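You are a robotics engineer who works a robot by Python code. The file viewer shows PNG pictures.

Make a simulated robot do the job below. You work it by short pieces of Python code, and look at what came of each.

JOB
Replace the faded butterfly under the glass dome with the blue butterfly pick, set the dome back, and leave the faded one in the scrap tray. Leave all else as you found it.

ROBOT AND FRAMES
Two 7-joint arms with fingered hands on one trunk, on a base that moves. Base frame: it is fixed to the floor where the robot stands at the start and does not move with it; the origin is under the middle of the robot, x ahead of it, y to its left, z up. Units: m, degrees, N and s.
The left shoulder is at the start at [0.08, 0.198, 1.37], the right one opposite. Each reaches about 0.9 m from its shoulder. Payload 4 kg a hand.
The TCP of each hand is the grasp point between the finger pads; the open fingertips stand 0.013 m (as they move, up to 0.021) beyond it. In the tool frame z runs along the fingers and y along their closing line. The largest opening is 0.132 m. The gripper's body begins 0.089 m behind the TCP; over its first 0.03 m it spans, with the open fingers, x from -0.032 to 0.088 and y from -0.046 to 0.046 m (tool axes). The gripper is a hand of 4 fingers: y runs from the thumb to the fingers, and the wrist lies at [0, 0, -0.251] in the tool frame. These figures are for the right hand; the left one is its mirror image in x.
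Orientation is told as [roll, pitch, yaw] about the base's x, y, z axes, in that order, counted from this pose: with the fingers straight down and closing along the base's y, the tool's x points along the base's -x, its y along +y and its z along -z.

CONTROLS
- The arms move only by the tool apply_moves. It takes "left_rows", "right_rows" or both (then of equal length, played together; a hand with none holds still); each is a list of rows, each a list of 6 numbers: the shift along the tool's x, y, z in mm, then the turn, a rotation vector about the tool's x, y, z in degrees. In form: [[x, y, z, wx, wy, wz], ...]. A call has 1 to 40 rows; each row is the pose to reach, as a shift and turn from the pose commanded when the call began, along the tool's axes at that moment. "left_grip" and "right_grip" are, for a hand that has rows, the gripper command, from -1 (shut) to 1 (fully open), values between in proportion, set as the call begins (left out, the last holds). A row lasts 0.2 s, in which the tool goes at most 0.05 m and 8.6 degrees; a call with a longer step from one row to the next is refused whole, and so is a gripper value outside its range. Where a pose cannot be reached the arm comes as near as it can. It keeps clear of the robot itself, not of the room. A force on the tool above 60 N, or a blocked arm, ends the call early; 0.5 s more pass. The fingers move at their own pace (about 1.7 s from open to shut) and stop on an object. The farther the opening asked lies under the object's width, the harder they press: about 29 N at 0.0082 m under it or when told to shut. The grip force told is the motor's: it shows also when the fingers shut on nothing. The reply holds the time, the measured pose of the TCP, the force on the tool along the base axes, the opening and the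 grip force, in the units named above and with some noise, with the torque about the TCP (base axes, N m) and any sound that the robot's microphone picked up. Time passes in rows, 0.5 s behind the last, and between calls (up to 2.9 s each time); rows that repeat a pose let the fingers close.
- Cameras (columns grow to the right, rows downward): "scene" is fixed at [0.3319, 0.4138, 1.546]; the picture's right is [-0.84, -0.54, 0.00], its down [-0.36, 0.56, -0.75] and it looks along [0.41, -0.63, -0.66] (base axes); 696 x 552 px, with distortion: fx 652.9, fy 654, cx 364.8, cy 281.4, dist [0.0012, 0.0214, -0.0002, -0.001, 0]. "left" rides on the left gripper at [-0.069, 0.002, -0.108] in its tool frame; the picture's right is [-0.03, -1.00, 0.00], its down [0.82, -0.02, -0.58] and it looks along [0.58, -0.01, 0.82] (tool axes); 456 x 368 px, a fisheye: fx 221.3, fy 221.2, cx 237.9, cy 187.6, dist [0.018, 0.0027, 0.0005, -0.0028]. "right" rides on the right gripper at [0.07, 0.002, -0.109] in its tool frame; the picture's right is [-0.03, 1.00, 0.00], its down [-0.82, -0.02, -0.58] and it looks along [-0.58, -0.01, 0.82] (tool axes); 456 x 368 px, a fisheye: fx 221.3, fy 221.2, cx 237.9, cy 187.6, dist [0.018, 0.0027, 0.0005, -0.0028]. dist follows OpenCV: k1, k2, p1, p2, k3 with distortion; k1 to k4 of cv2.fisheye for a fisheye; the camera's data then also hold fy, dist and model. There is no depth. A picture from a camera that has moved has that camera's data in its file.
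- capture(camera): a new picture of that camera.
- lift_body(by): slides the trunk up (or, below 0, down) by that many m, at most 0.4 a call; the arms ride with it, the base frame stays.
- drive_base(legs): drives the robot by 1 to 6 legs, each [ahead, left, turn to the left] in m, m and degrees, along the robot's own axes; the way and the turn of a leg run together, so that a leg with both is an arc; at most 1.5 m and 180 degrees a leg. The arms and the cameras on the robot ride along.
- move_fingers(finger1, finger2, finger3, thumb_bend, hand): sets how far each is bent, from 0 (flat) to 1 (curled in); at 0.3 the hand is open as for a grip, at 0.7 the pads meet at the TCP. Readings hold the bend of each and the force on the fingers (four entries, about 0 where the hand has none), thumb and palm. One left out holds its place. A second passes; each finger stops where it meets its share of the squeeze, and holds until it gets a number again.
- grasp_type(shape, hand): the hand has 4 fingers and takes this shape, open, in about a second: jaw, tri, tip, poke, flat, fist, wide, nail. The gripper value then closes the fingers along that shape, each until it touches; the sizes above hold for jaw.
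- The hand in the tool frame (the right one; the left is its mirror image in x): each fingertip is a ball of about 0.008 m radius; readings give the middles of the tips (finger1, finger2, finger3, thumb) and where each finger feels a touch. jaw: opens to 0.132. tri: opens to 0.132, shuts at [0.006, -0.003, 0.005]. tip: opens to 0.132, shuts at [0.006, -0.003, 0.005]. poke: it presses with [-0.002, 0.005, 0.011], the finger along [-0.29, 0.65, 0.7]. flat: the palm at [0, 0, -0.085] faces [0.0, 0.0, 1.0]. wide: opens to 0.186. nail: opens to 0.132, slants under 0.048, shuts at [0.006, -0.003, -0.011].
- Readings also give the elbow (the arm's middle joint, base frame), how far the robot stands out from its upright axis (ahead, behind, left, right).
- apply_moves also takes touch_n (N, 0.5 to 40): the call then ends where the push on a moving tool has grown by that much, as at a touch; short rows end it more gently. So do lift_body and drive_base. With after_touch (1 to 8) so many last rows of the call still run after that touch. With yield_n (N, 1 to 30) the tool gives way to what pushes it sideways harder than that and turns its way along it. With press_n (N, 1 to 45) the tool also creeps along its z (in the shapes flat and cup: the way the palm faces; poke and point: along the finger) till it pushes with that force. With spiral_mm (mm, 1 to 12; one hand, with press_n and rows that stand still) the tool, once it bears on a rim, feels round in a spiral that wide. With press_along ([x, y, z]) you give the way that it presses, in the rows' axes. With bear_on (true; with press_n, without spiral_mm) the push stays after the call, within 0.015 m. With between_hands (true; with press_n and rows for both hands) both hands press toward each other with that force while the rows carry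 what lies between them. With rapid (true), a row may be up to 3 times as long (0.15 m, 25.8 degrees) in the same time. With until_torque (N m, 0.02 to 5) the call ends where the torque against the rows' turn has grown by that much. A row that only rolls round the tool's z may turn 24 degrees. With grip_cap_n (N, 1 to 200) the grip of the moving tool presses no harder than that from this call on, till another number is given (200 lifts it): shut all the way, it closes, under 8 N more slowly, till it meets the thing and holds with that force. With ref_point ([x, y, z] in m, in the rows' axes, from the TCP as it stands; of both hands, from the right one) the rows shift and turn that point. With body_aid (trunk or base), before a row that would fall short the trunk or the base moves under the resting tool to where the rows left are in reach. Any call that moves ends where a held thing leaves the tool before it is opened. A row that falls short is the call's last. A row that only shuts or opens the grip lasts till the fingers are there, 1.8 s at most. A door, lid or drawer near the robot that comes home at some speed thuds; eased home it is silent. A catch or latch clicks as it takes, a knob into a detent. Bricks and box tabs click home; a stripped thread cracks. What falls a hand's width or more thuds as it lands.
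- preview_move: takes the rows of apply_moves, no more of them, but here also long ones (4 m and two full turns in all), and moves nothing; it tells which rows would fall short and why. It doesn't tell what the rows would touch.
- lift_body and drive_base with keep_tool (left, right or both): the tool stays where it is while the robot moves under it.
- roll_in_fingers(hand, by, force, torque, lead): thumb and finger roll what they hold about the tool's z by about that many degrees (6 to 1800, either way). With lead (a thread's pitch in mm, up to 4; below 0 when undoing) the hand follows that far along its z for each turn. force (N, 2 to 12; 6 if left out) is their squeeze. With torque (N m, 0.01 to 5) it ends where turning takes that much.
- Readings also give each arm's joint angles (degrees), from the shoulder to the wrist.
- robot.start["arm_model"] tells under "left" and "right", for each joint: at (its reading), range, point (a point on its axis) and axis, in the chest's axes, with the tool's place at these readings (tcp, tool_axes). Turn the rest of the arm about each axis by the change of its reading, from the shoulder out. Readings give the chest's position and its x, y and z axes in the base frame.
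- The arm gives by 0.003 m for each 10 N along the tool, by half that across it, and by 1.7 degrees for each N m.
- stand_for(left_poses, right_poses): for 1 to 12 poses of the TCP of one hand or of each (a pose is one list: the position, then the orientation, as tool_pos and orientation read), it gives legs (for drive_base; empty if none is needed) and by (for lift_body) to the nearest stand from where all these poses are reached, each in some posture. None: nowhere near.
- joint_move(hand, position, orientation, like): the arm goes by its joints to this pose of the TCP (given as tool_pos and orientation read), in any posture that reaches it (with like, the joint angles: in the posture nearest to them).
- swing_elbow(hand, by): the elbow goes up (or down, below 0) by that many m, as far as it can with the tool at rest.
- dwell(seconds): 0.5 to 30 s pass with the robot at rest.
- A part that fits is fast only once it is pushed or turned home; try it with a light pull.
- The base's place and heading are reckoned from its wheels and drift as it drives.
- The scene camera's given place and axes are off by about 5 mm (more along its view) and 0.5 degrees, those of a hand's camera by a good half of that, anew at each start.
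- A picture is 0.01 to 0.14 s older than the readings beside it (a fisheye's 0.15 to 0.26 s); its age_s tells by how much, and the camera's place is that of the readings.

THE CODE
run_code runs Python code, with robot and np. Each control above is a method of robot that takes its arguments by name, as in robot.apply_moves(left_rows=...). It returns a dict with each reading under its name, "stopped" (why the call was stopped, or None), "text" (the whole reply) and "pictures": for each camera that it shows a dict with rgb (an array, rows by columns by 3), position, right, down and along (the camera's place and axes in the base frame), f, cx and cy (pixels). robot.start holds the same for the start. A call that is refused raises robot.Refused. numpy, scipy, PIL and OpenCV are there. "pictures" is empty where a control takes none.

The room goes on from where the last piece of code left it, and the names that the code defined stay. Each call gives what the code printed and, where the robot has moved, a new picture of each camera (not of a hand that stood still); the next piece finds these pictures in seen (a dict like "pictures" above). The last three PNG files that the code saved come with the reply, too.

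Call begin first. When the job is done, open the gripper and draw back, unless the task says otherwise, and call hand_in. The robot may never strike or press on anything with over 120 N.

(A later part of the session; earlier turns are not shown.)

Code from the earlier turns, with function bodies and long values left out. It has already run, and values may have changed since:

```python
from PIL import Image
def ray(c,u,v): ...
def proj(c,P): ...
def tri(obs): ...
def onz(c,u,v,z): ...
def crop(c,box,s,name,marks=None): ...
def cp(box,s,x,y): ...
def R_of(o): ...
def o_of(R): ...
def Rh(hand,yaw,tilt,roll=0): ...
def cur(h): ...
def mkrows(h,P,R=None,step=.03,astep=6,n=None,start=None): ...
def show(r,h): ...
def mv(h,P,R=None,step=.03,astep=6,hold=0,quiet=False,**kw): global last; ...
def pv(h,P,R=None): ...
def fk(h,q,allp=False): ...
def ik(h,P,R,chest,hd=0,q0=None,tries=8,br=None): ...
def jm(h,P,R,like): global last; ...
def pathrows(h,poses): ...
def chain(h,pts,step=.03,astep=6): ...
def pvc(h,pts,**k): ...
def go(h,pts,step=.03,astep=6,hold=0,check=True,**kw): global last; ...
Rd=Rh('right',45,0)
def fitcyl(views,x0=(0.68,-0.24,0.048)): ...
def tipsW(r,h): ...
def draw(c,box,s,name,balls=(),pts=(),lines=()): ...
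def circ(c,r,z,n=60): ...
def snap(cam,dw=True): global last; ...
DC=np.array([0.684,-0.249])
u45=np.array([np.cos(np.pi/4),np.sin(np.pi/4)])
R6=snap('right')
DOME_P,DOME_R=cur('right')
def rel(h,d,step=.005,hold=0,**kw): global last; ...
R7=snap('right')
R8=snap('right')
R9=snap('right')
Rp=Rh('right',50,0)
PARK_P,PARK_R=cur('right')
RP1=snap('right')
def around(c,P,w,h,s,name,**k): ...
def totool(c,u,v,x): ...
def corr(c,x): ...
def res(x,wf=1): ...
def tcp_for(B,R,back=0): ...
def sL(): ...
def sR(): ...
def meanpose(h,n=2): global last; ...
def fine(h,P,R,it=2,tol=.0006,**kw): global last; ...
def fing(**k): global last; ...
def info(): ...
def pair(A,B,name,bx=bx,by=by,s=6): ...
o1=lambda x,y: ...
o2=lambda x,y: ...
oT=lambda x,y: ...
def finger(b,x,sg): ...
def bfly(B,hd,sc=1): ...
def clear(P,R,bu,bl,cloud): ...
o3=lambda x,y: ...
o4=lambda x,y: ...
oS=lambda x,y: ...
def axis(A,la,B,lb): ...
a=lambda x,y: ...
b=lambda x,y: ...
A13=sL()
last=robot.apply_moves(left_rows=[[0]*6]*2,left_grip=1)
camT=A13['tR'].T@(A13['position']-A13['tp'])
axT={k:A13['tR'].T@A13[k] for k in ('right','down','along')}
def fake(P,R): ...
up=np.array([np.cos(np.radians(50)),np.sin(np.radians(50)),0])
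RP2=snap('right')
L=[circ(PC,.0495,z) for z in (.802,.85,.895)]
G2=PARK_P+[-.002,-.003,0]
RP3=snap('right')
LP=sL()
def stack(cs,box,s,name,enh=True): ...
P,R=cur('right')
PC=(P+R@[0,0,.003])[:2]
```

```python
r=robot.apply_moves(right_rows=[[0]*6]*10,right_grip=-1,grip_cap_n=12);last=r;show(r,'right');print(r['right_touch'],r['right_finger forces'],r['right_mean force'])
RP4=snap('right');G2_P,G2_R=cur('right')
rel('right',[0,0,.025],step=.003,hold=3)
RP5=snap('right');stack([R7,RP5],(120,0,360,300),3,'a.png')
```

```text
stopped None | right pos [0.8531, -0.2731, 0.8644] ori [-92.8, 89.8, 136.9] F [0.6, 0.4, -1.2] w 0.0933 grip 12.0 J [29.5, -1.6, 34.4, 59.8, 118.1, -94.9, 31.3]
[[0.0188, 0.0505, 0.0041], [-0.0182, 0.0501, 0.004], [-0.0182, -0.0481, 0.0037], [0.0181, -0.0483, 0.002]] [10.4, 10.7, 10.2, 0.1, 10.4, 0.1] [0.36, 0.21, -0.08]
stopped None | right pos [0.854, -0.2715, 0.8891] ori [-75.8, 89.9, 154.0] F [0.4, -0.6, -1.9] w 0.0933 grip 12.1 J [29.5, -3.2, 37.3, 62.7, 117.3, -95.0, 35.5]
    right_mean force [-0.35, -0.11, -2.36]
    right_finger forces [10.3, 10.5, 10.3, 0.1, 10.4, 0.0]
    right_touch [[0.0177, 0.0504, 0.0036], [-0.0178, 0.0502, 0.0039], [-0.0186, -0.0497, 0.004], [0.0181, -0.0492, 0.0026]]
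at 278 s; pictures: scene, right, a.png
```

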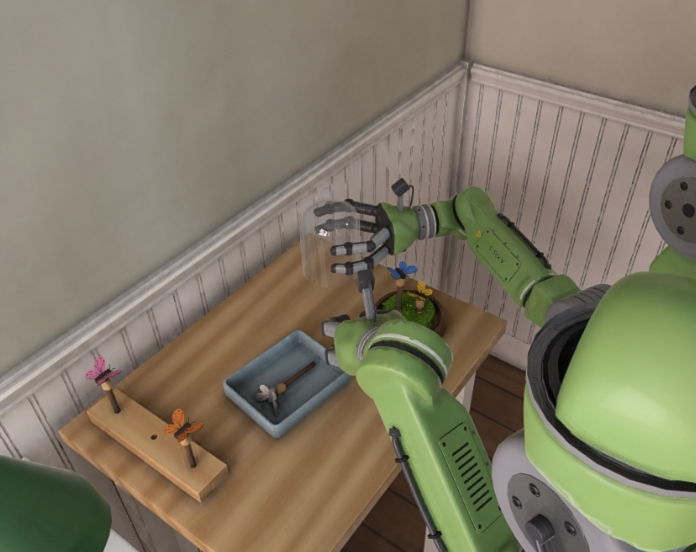

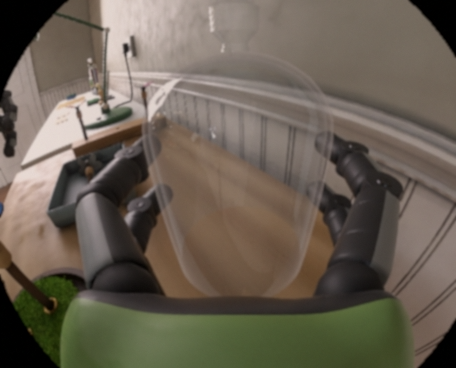

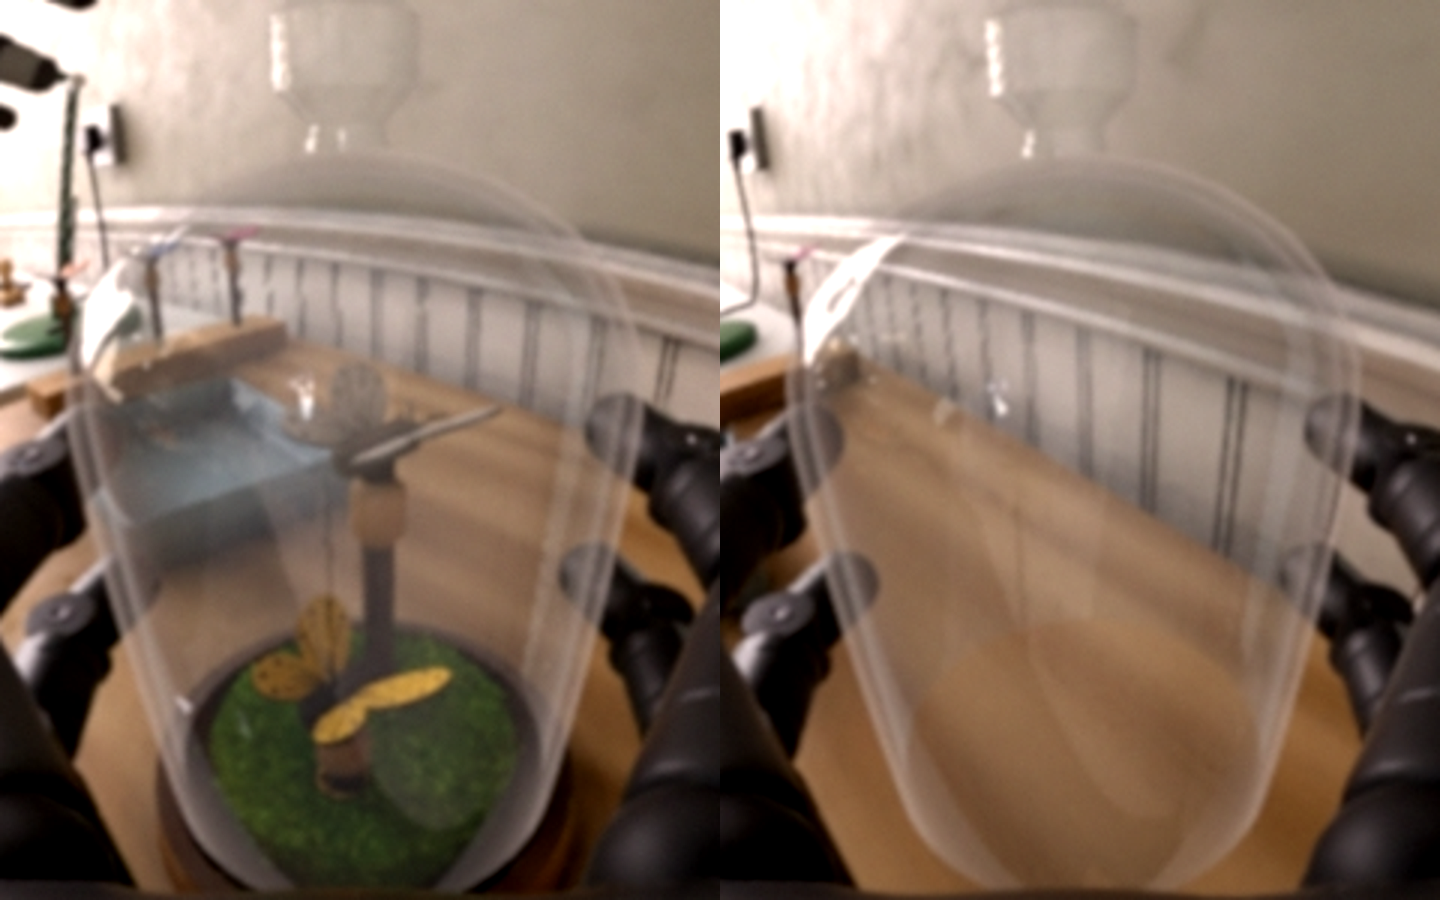

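```python
P,R=cur('right')
go('right',[([P[0],P[1],1.04],Rp),([DOME_P[0],DOME_P[1],1.04],DOME_R)],step=.012,astep=3,hold=2)
fine('right',[DOME_P[0],DOME_P[1]-.001,1.025],DOME_R,it=1)
Q1=snap('right');LP=sL();show(last,'right');print(last['right_touch'],last['right_finger forces'])
stack([R9,Q1],(160,190,320,310),4.5,'a.png')
crop(LP,(250,0,420,190),5,'b.png')
```

```text
every row is in reach
stopped None | right pos [0.6817, -0.2505, 1.0409] ori [-97.7, 89.9, 127.8] F [-0.3, 0.0, -2.6] w 0.0932 grip 11.7 J [43.6, -39.9, 58.0, 106.0, 124.3, -108.4, 69.0]
stopped in row 5 (right hand): the arm was blocked (arm near the robot's body); the commanded pose is now the measured one
fine err mm [  1.2  -0.1 -15.9] deg [-0.3  0.1 -0.1]
stopped None | right pos [0.6837, -0.2513, 1.0335] ori [61.3, 89.8, -73.8] F [-0.2, 0.5, -2.9] w 0.0932 grip 12.1 J [43.6, -40.1, 57.1, 106.0, 123.7, -107.9, 67.3]
[[0.0182, 0.05, 0.0041], [-0.0187, 0.0502, 0.004], [-0.0176, -0.0493, 0.0043], [0.0179, -0.0491, 0.0008]] [10.1, 10.4, 10.1, 0.0, 10.3, 0.1]
at 288 s; pictures: scene, right, a.png, b.png
```

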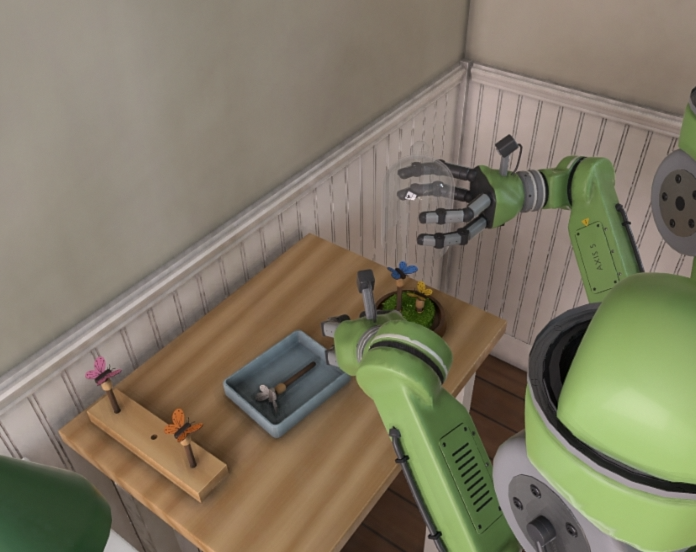

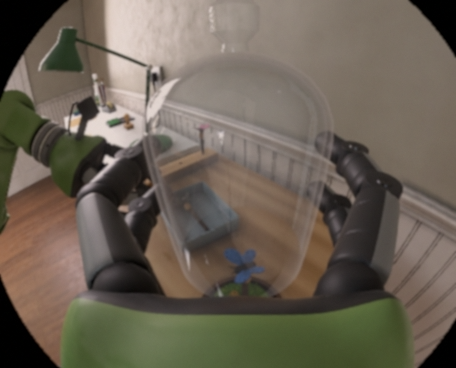

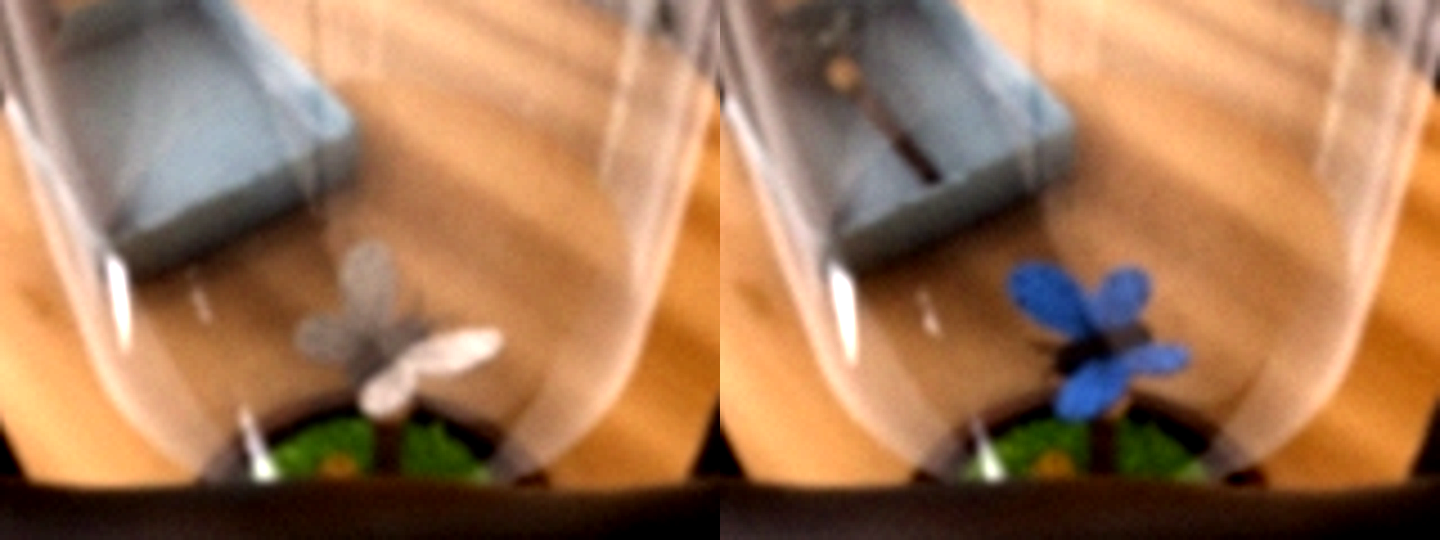

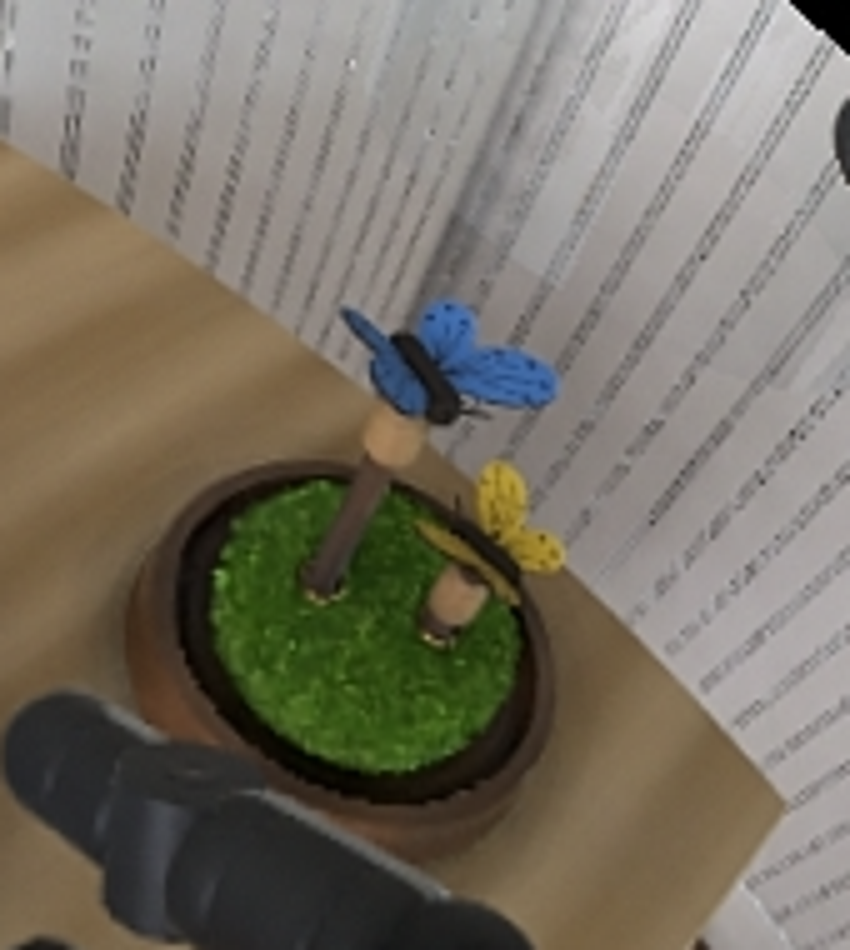

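```python
r=robot.drive_base(legs=[[-0.065,0.01,0]],keep_tool='right');last=r;show(r,'right');show(r,'left');print(r['robot x, y, heading'],r['chest position'],r['right_elbow'])
if not r['stopped']:
    r=robot.lift_body(by=0.09,keep_tool='both');last=r;show(r,'right');show(r,'left');print(r['chest position'],r['right_elbow'])
pvc('right',[([DOME_P[0],DOME_P[1],0.87],DOME_R),(DOME_P-0.09*np.r_[u45,0]+[0,0,.02],Rd)],step=.01)
```

```text
stopped None | right pos [0.6869, -0.2507, 1.0334] ori [46.9, 89.8, -87.9] F [0.2, 0.0, -2.8] w 0.0932 grip 11.6 J [36.5, -28.1, 56.4, 94.8, 116.0, -99.8, 63.9]
stopped None | left pos [0.6105, -0.0752, 0.9264] ori [0.7, -53.3, -43.3] F [0.3, 0.3, 0.2] w 0.0127 grip 0.0 J [-23.6, -38.2, 53.8, 118.1, 165.0, 98.8, -134.6]
[0.1787, -0.0473, 0.1] [0.1816, -0.0502, 1.1771] [0.2835, -0.2647, 0.8996]
stopped None | right pos [0.6864, -0.2506, 1.0332] ori [57.7, 89.8, -77.3] F [0.3, -0.4, -1.6] w 0.0932 grip 12.1 J [36.6, -31.7, 60.9, 90.7, 116.3, -99.5, 60.5]
stopped None | left pos [0.6114, -0.0761, 0.9259] ori [0.7, -53.3, -43.3] F [0.0, 0.2, -0.2] w 0.0127 grip 0.0 J [-23.7, -35.5, 48.4, 120.6, 165.0, 98.7, -134.6]
[0.1797, -0.0504, 1.1867] [0.2791, -0.2613, 0.9136]
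every row is in reach
at 293 s; pictures: scene, right, left
```

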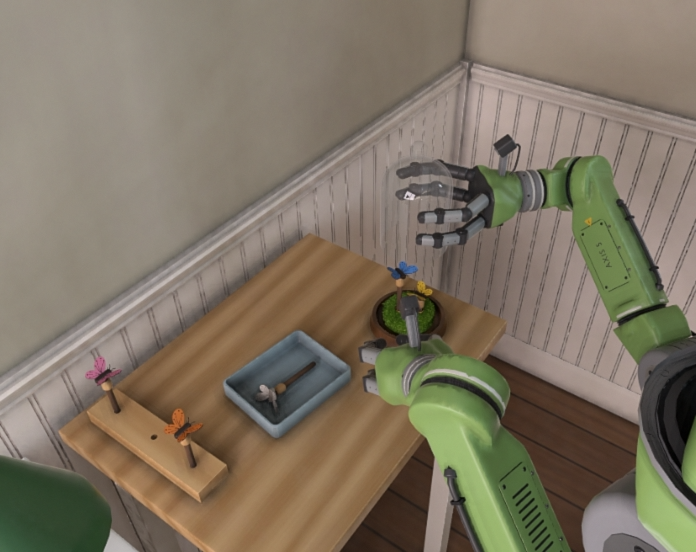

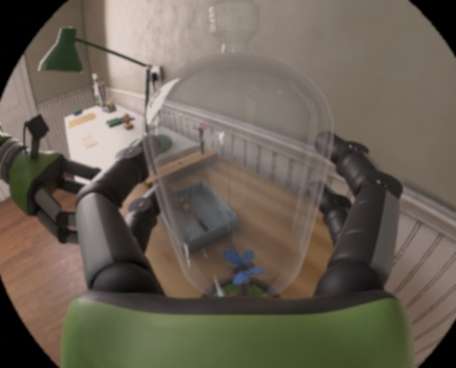

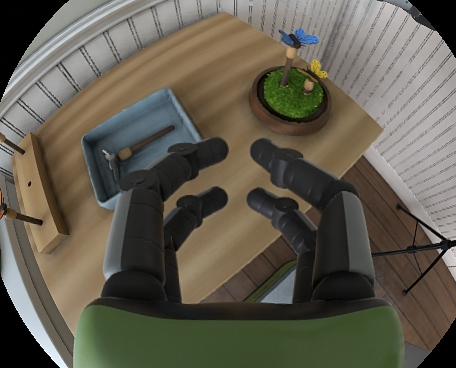

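```python
r=robot.lift_body(by=0.11,keep_tool='right');last=r;show(r,'right');show(r,'left');print(r['chest position'],r['right_elbow'])
for P,y,t in [([0.685,-0.09,0.935],-36,35),([0.685,-0.10,0.935],-33,35),([0.68,-0.10,0.935],-30,38)]:
    if go('left',[(P,Rh('left',y,t))],step=.015) is not None: break
show(last,'right');print(last['chest position'])
pvc('right',[([DOME_P[0],DOME_P[1],0.87],DOME_R),(DOME_P-0.09*np.r_[u45,0]+[0,0,.02],Rd)],step=.01)
```

```text
stopped None | right pos [0.6853, -0.251, 1.0323] ori [62.7, 89.8, -72.3] F [-0.2, 0.9, -1.2] w 0.0932 grip 12.1 J [36.6, -32.3, 52.3, 82.2, 118.1, -98.2, 42.1]
stopped None | left pos [0.6108, -0.0751, 1.036] ori [0.8, -53.2, -43.4] F [0.2, -0.8, -0.5] w 0.0127 grip 0.0 J [-23.7, -36.8, 50.9, 119.4, 165.0, 98.6, -134.5]
[0.1791, -0.0501, 1.2931] [0.26, -0.2462, 1.006]
left hand would fall short: row 5, 6, 7, 8, 9 (row 5: joint 5 at its end (1 is at the shoulder); short by 0.004 m and 0.0 degrees; another posture of the arm reaches the last pose; with body_aid the robot looks for a place from which the rows are in reach)
every row is in reach
stopped None | left pos [0.6844, -0.1011, 0.9358] ori [0.0, -54.7, -32.9] F [0.6, 0.4, 0.5] w 0.0127 grip 0.0 J [-28.5, -24.3, 36.0, 105.8, 163.7, 73.9, -115.3]
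stopped None | right pos [0.6856, -0.2512, 1.0324] ori [52.2, 89.7, -82.6] F [0.2, 0.7, -3.1] w 0.0932 grip 11.7 J [36.6, -35.3, 58.3, 79.2, 118.2, -98.3, 42.2]
[0.18, -0.0487, 1.2819]
every row is in reach
at 298 s; pictures: scene, right, left
```

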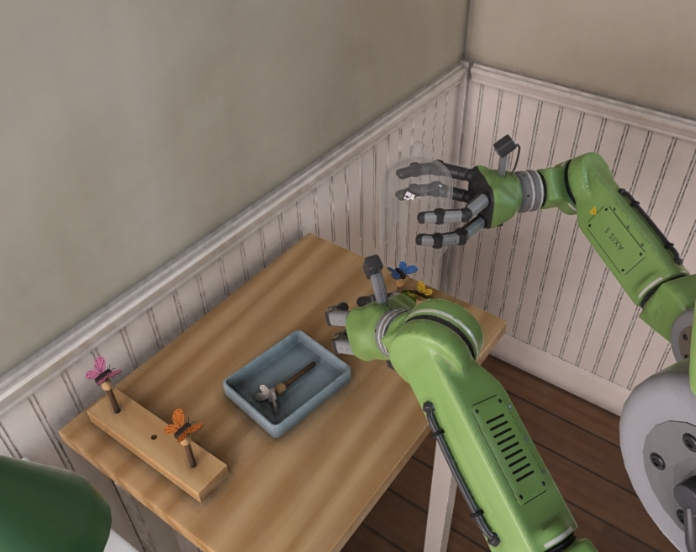

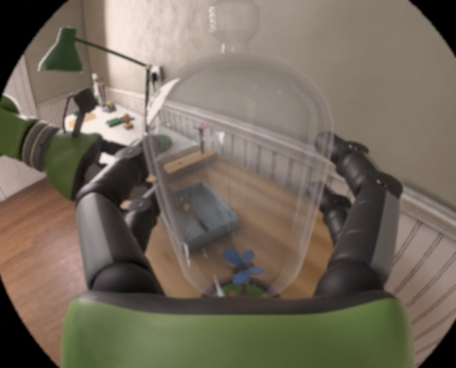

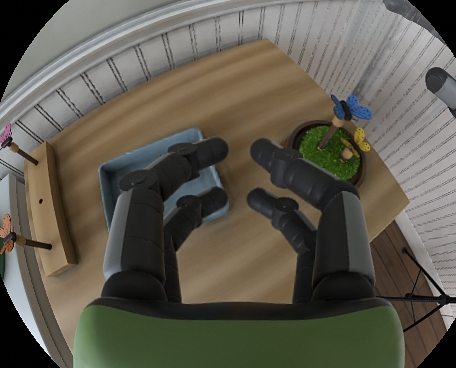

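```python
rel('left',[-.03,0.005,-.008],step=.01)
fine('right',[DOME_P[0],DOME_P[1]-.0005,0.995],DOME_R,it=2)
Q2=snap('right');LP=sL();show(last,'right')
P,R=cur('right');PC=(P+R@[0,0,.002])[:2];print(PC)
draw(LP,(250,0,430,190),5,'b.png',lines=[circ(PC,.0495,P[2]-.0635),circ(DC,.0525,.824)],balls=[(t,.008) for t in tipsW(last,'right')])
# base features as seen at lift-off, carried into this view
draw(Q2,(160,170,320,310),5,'a.png',lines=[circ(DC,.0525,.824)],pts=[[.6965,-.2405,.836],[.6965,-.2405,.89]])
draw(R8,(160,150,320,310),5,'c.png',lines=[circ(DC,.0525,.824)],pts=[[.6965,-.2405,.836],[.6965,-.2405,.89]])
```

```text
stopped None | left pos [0.6534, -0.0971, 0.9256] ori [0.1, -54.8, -33.2] F [-0.4, 0.0, -0.2] w 0.0127 grip 0.1 J [-31.0, -29.6, 34.9, 110.4, 162.2, 71.6, -112.2]
    left_finger forces [0.0, 0.1, 0.1, 0.0, 0.0, 0.0]
fine err mm [0.9 1.  0.5] deg [-0.  -0.3  0.4]
stopped None | right pos [0.6821, -0.2511, 0.9945] ori [155.4, 89.6, 20.8] F [-0.1, -0.2, -2.1] w 0.0927 grip 11.6 J [36.8, -33.9, 54.0, 75.9, 119.5, -98.2, 35.7]
[ 0.6835 -0.2497]
at 307 s; pictures: scene, right, left, b.png, a.png, c.png
```

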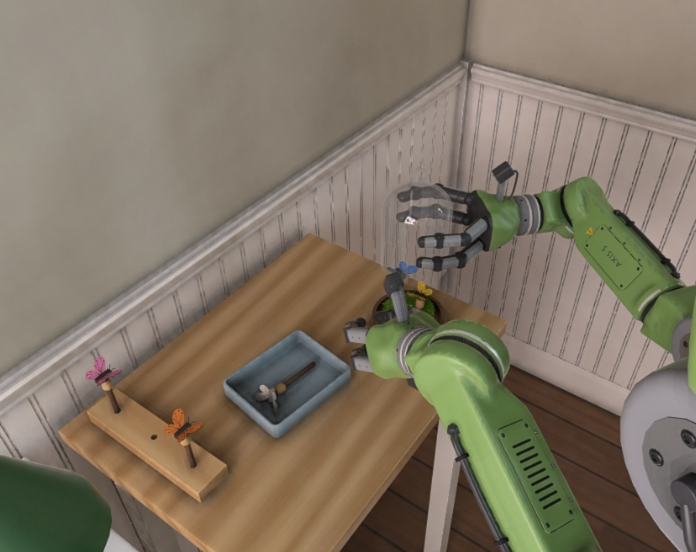

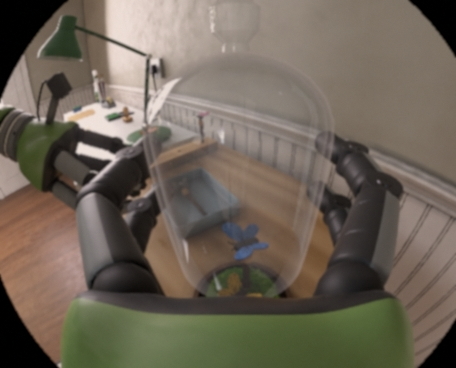

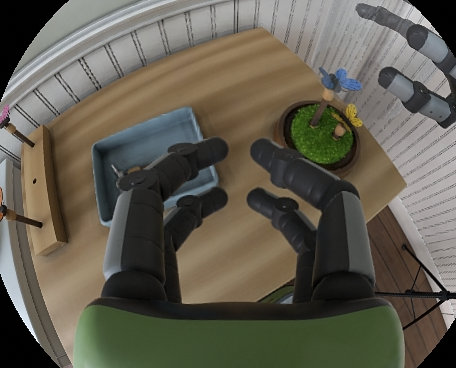

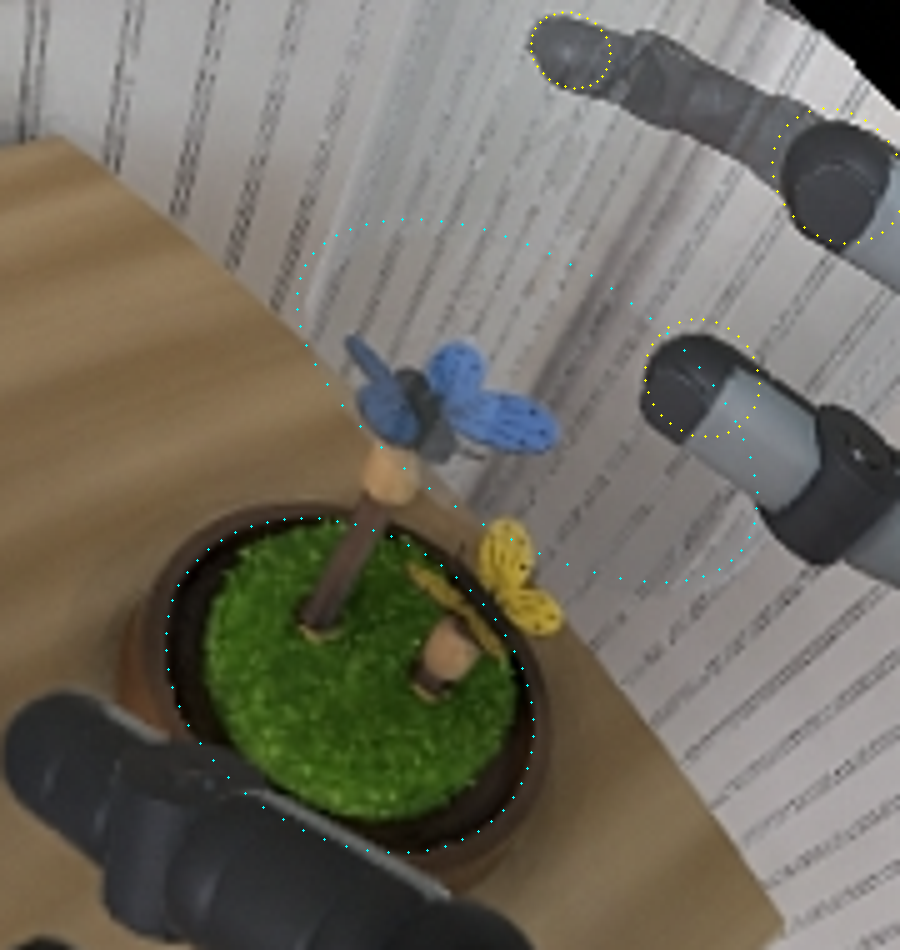

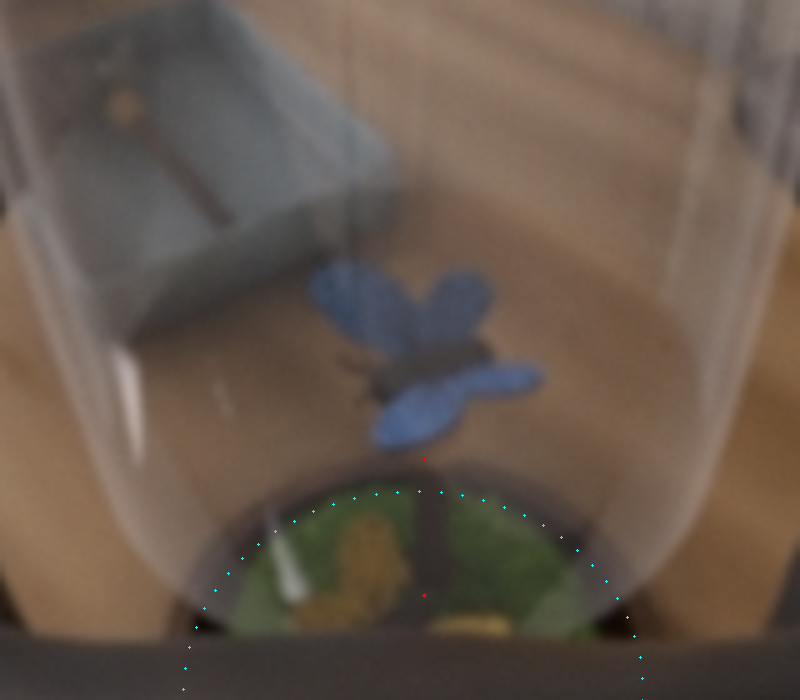

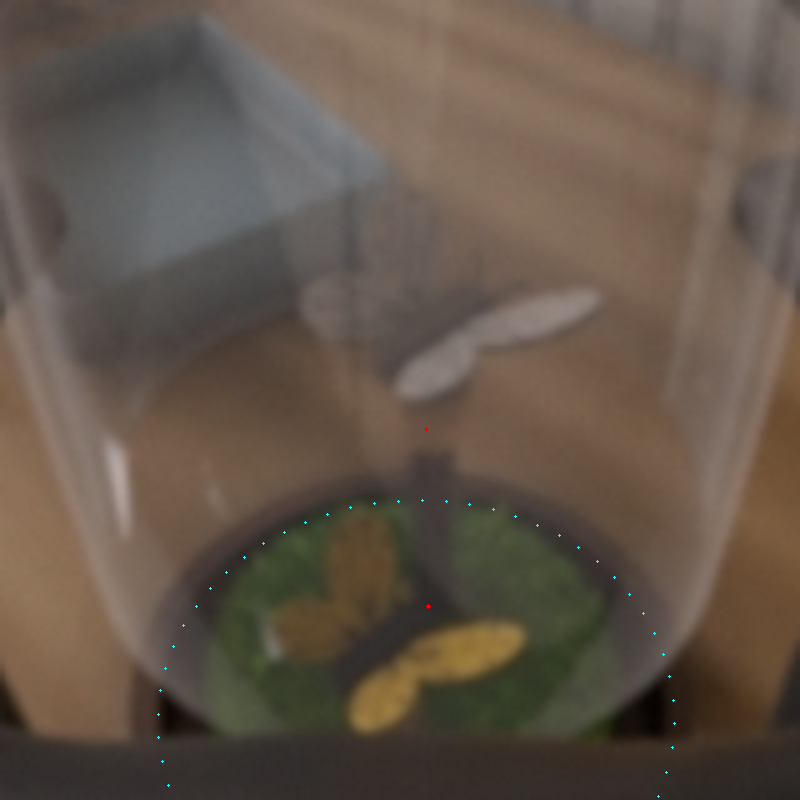

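```python
r=rel('right',[.0005,.0005,-.0365],step=.003,touch_n=2,hold=2)
Q3=snap('right');stack([R8,Q3],(160,170,320,310),4.5,'a.png')
if not r['stopped']:
    r=rel('right',[0,0,-.05],step=.003,touch_n=2,hold=2)
    fine('right',R7['tp']+[0,0,.0],R7['tR'],it=1,touch_n=2)
    Q4=snap('right');LP=sL();show(last,'right');print(R7['tp'])
    stack([R7,Q4],(160,170,320,310),4.5,'b.png');crop(LP,(260,50,400,190),6,'c.png')
```

```text
stopped None | right pos [0.6813, -0.2495, 0.9576] ori [153.6, 89.6, 18.8] F [-1.6, 0.1, -3.1] w 0.0927 grip 12.0 J [36.7, -31.7, 50.0, 72.1, 120.3, -98.1, 30.1]
    right_mean force [-0.12, 0.39, -2.24]
    right_finger forces [10.6, 11.1, 10.4, 0.0, 11.1, 0.0]
    right_touch [[0.0186, 0.0498, 0.0039], [-0.0177, 0.0501, 0.0044], [-0.0182, -0.0486, 0.0042], [0.0177, -0.0495, 0.0012]]
stopped None | right pos [0.6807, -0.2492, 0.9088] ori [156.4, 89.6, 21.6] F [-0.5, 0.7, -2.4] w 0.0927 grip 12.3 J [36.7, -27.4, 44.1, 65.9, 121.5, -98.3, 22.2]
    right_mean force [-0.01, -0.06, -2.23]
    right_finger forces [10.7, 10.9, 10.3, 0.1, 11.1, 0.1]
    right_touch [[0.0173, 0.0491, 0.0044], [-0.0179, 0.0495, 0.0041], [-0.0173, -0.0472, 0.0044], [0.0184, -0.0497, 0.0007]]
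fine err mm [-2.  -0.4  0.1] deg [-0.   0.2  0. ]
stopped None | right pos [0.6849, -0.2499, 0.8999] ori [-21.7, 89.8, -156.6] F [0.2, -0.6, -3.8] w 0.0927 grip 11.8 J [36.5, -25.9, 43.1, 64.3, 121.0, -98.0, 21.3]
[ 0.6829 -0.2503  0.9   ]
at 319 s; pictures: scene, right, a.png, b.png, c.png
```

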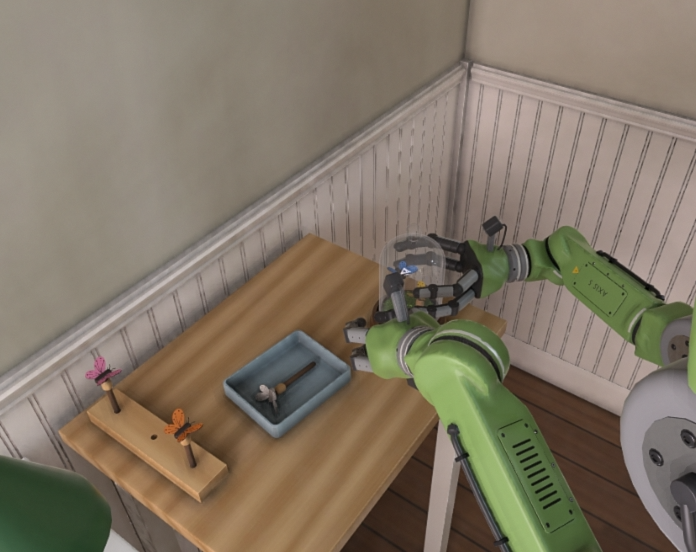

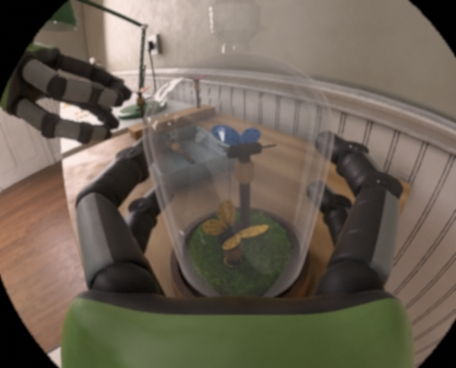

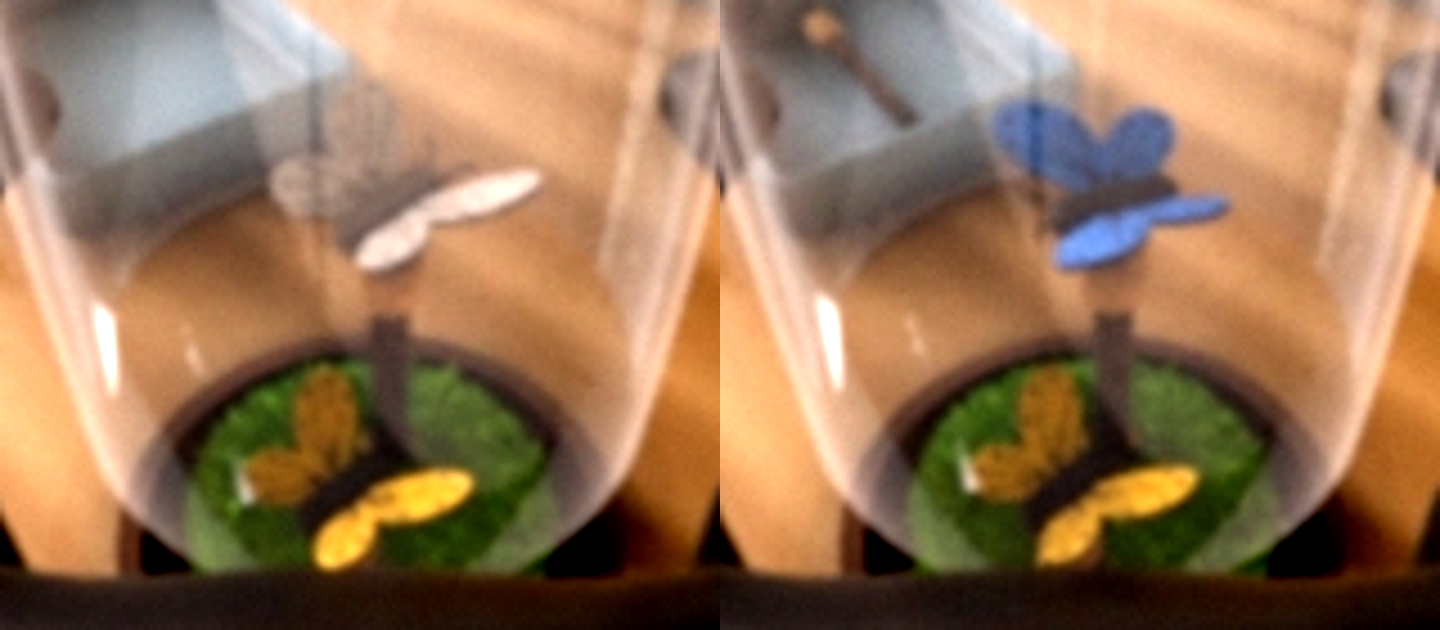

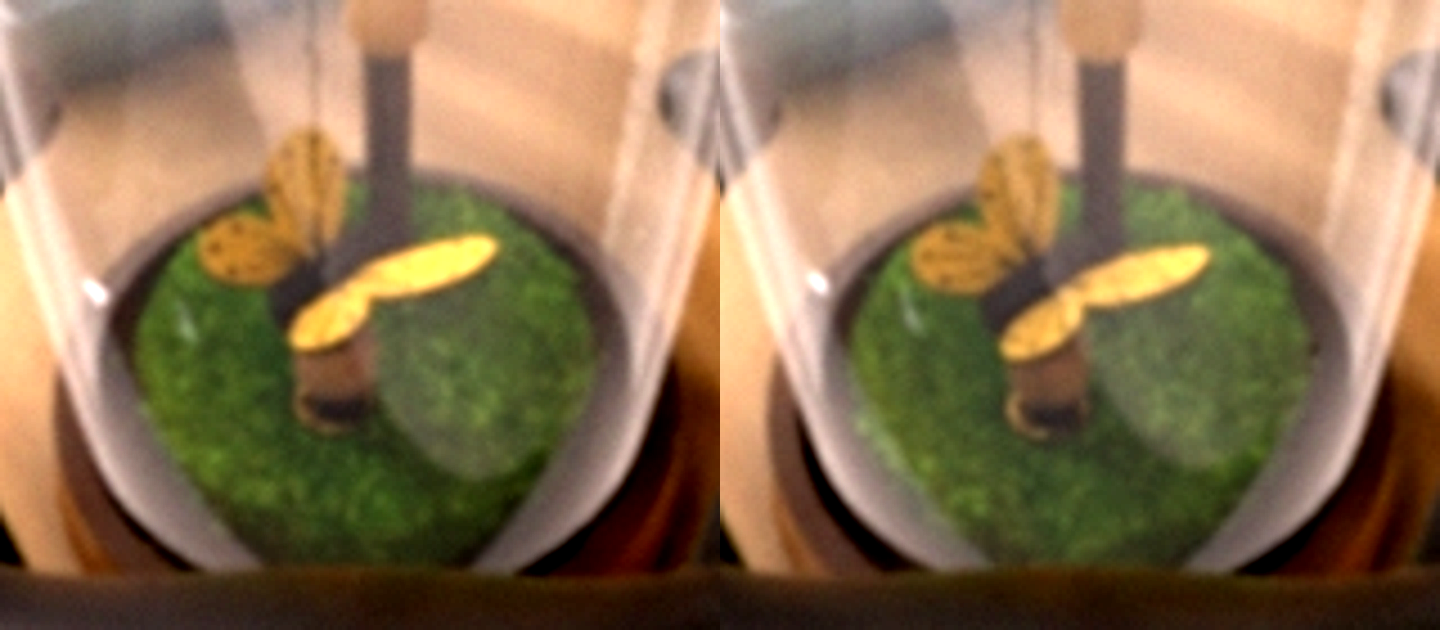

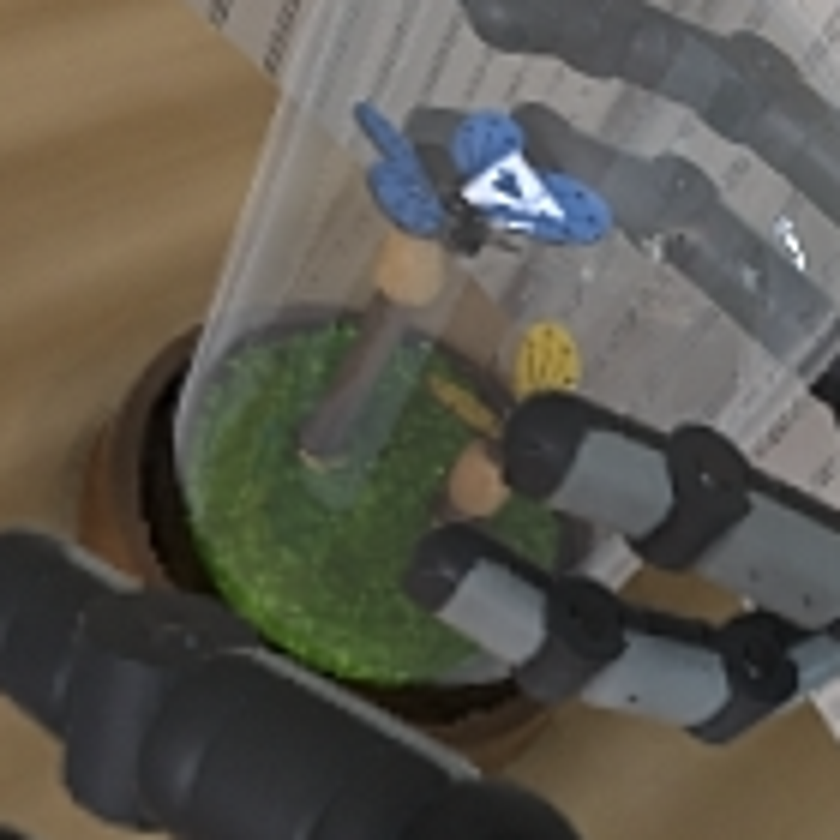

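```python
r=rel('right',[-.0011,0,-.008],step=.001,touch_n=2,hold=2)
if not r['stopped']:
    r=rel('right',[0,0,-.018],step=.0008,touch_n=2)
last=robot.dwell(seconds=1);show(last,'right');print(last['right_mean force'],last['right_ft_torque'],DOME_P)
Q5=snap('right');LP=sL()
stack([R6,Q5],(160,170,320,310),4.5,'b.png');crop(LP,(260,50,400,190),6,'c.png')
```

```text
stopped None | right pos [0.683, -0.2488, 0.8919] ori [-25.4, 89.8, -160.3] F [0.0, -0.2, -1.5] w 0.0927 grip 12.7 J [36.7, -25.4, 42.2, 63.4, 121.3, -98.3, 20.1]
    right_mean force [0.06, 0.02, -2.38]
    right_finger forces [10.7, 11.0, 10.5, 0.1, 11.2, 0.1]
    right_touch [[0.0178, 0.05, 0.0041], [-0.0177, 0.0506, 0.0043], [-0.0186, -0.0476, 0.0041], [0.0181, -0.0491, 0.001]]
stopped stopped in row 11 (right hand): the force on the tool changed by as much as was asked; the commanded pose now lies on the row's line, as far along as the tool got | right pos [0.6825, -0.2503, 0.8846] ori [-47.1, 89.9, 178.0] F [-0.4, 1.2, -2.9] w 0.0935 grip 11.9 J [36.7, -24.6, 41.3, 62.4, 121.6, -98.3, 19.1]
    right_finger forces [10.7, 10.9, 10.8, 0.0, 10.8, 0.0]
    right_touch [[0.0186, 0.0495, 0.0037], [-0.0183, 0.0498, 0.0039], [-0.0179, -0.0494, 0.0047], [0.0198, -0.0499, 0.0008]]
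stopped None | right pos [0.6826, -0.2501, 0.8844] ori [-30.6, 89.9, -165.4] F [0.8, 0.6, -1.2] w 0.0936 grip 11.8 J [36.7, -24.6, 41.3, 62.4, 121.6, -98.4, 19.0]
[0.88, 0.87, -2.33] [0.04, -0.04, 0.0] [ 0.683  -0.2496  0.8795]
at 327 s; pictures: scene, right, b.png, c.png
```

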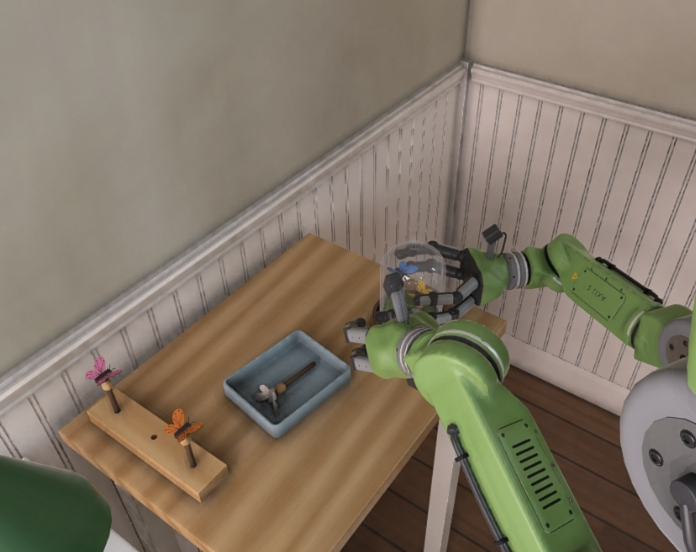

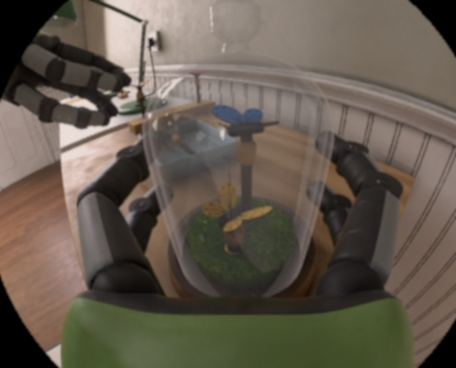

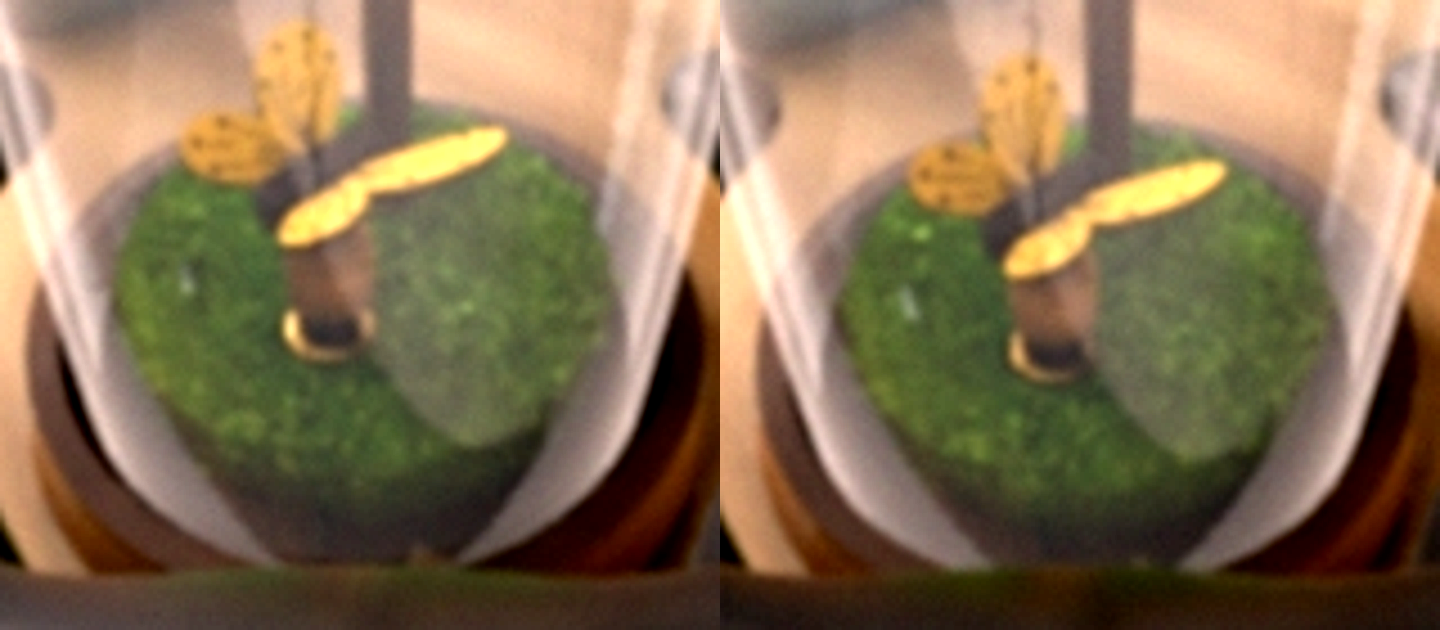

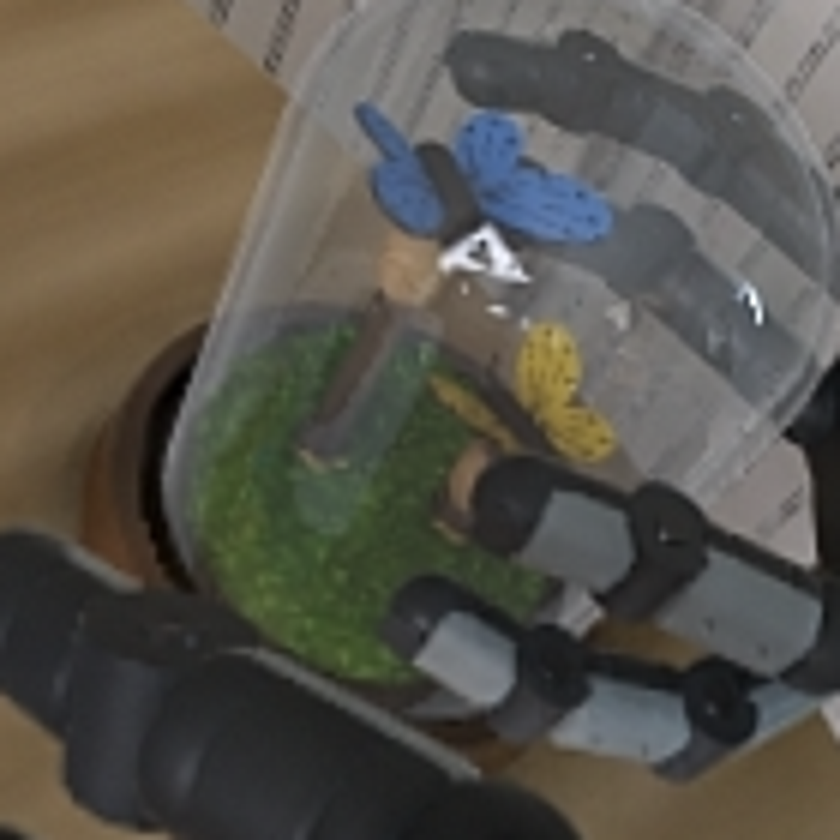

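```python
rel('right',[.0008,.0010,0],step=.0007,hold=4)
r=rel('right',[0,0,-.009],step=.0005,touch_n=2.5)
last=robot.dwell(seconds=1);show(last,'right');print(last['right_mean force'],last['right_ft_torque'],DOME_P)
Q6=snap('right');LP=sL()
stack([R6,Q6],(160,170,320,310),4.5,'b.png');crop(LP,(260,50,400,190),6,'c.png')
```

```text
stopped None | right pos [0.6843, -0.2493, 0.8831] ori [-22.7, 89.8, -157.4] F [0.3, 0.4, -3.4] w 0.0936 grip 11.8 J [36.5, -24.5, 41.3, 62.4, 121.4, -98.0, 18.9]
    right_mean force [0.05, 0.41, -2.17]
    right_finger forces [10.9, 10.4, 10.5, 0.0, 11.1, 0.0]
    right_touch [[0.0177, 0.0501, 0.0048], [-0.0184, 0.051, 0.0037], [-0.0177, -0.0478, 0.0037], [0.0182, -0.0499, 0.0009]]
stopped stopped in row 8 (right hand): the force on the tool changed by as much as was asked; the commanded pose now lies on the row's line, as far along as the tool got | right pos [0.6843, -0.2498, 0.8823] ori [-55.7, 89.9, 169.4] F [0.7, 0.0, -1.3] w 0.0935 grip 12.3 J [36.5, -24.2, 40.8, 61.9, 121.6, -98.1, 18.4]
    right_finger forces [10.6, 11.3, 10.7, 0.1, 10.6, 0.0]
    right_touch [[0.0177, 0.0502, 0.0047], [-0.0174, 0.0506, 0.0043], [-0.019, -0.0484, 0.0043], [0.0173, -0.0491, 0.0012]]
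stopped None | right pos [0.6843, -0.2498, 0.8823] ori [-56.1, 89.9, 169.0] F [1.0, 0.5, -1.0] w 0.0935 grip 12.3 J [36.5, -24.2, 40.8, 61.9, 121.6, -98.1, 18.3]
[0.89, 0.63, -0.52] [0.03, -0.04, -0.01] [ 0.683  -0.2496  0.8795]
at 332 s; pictures: scene, right, b.png, c.png
```

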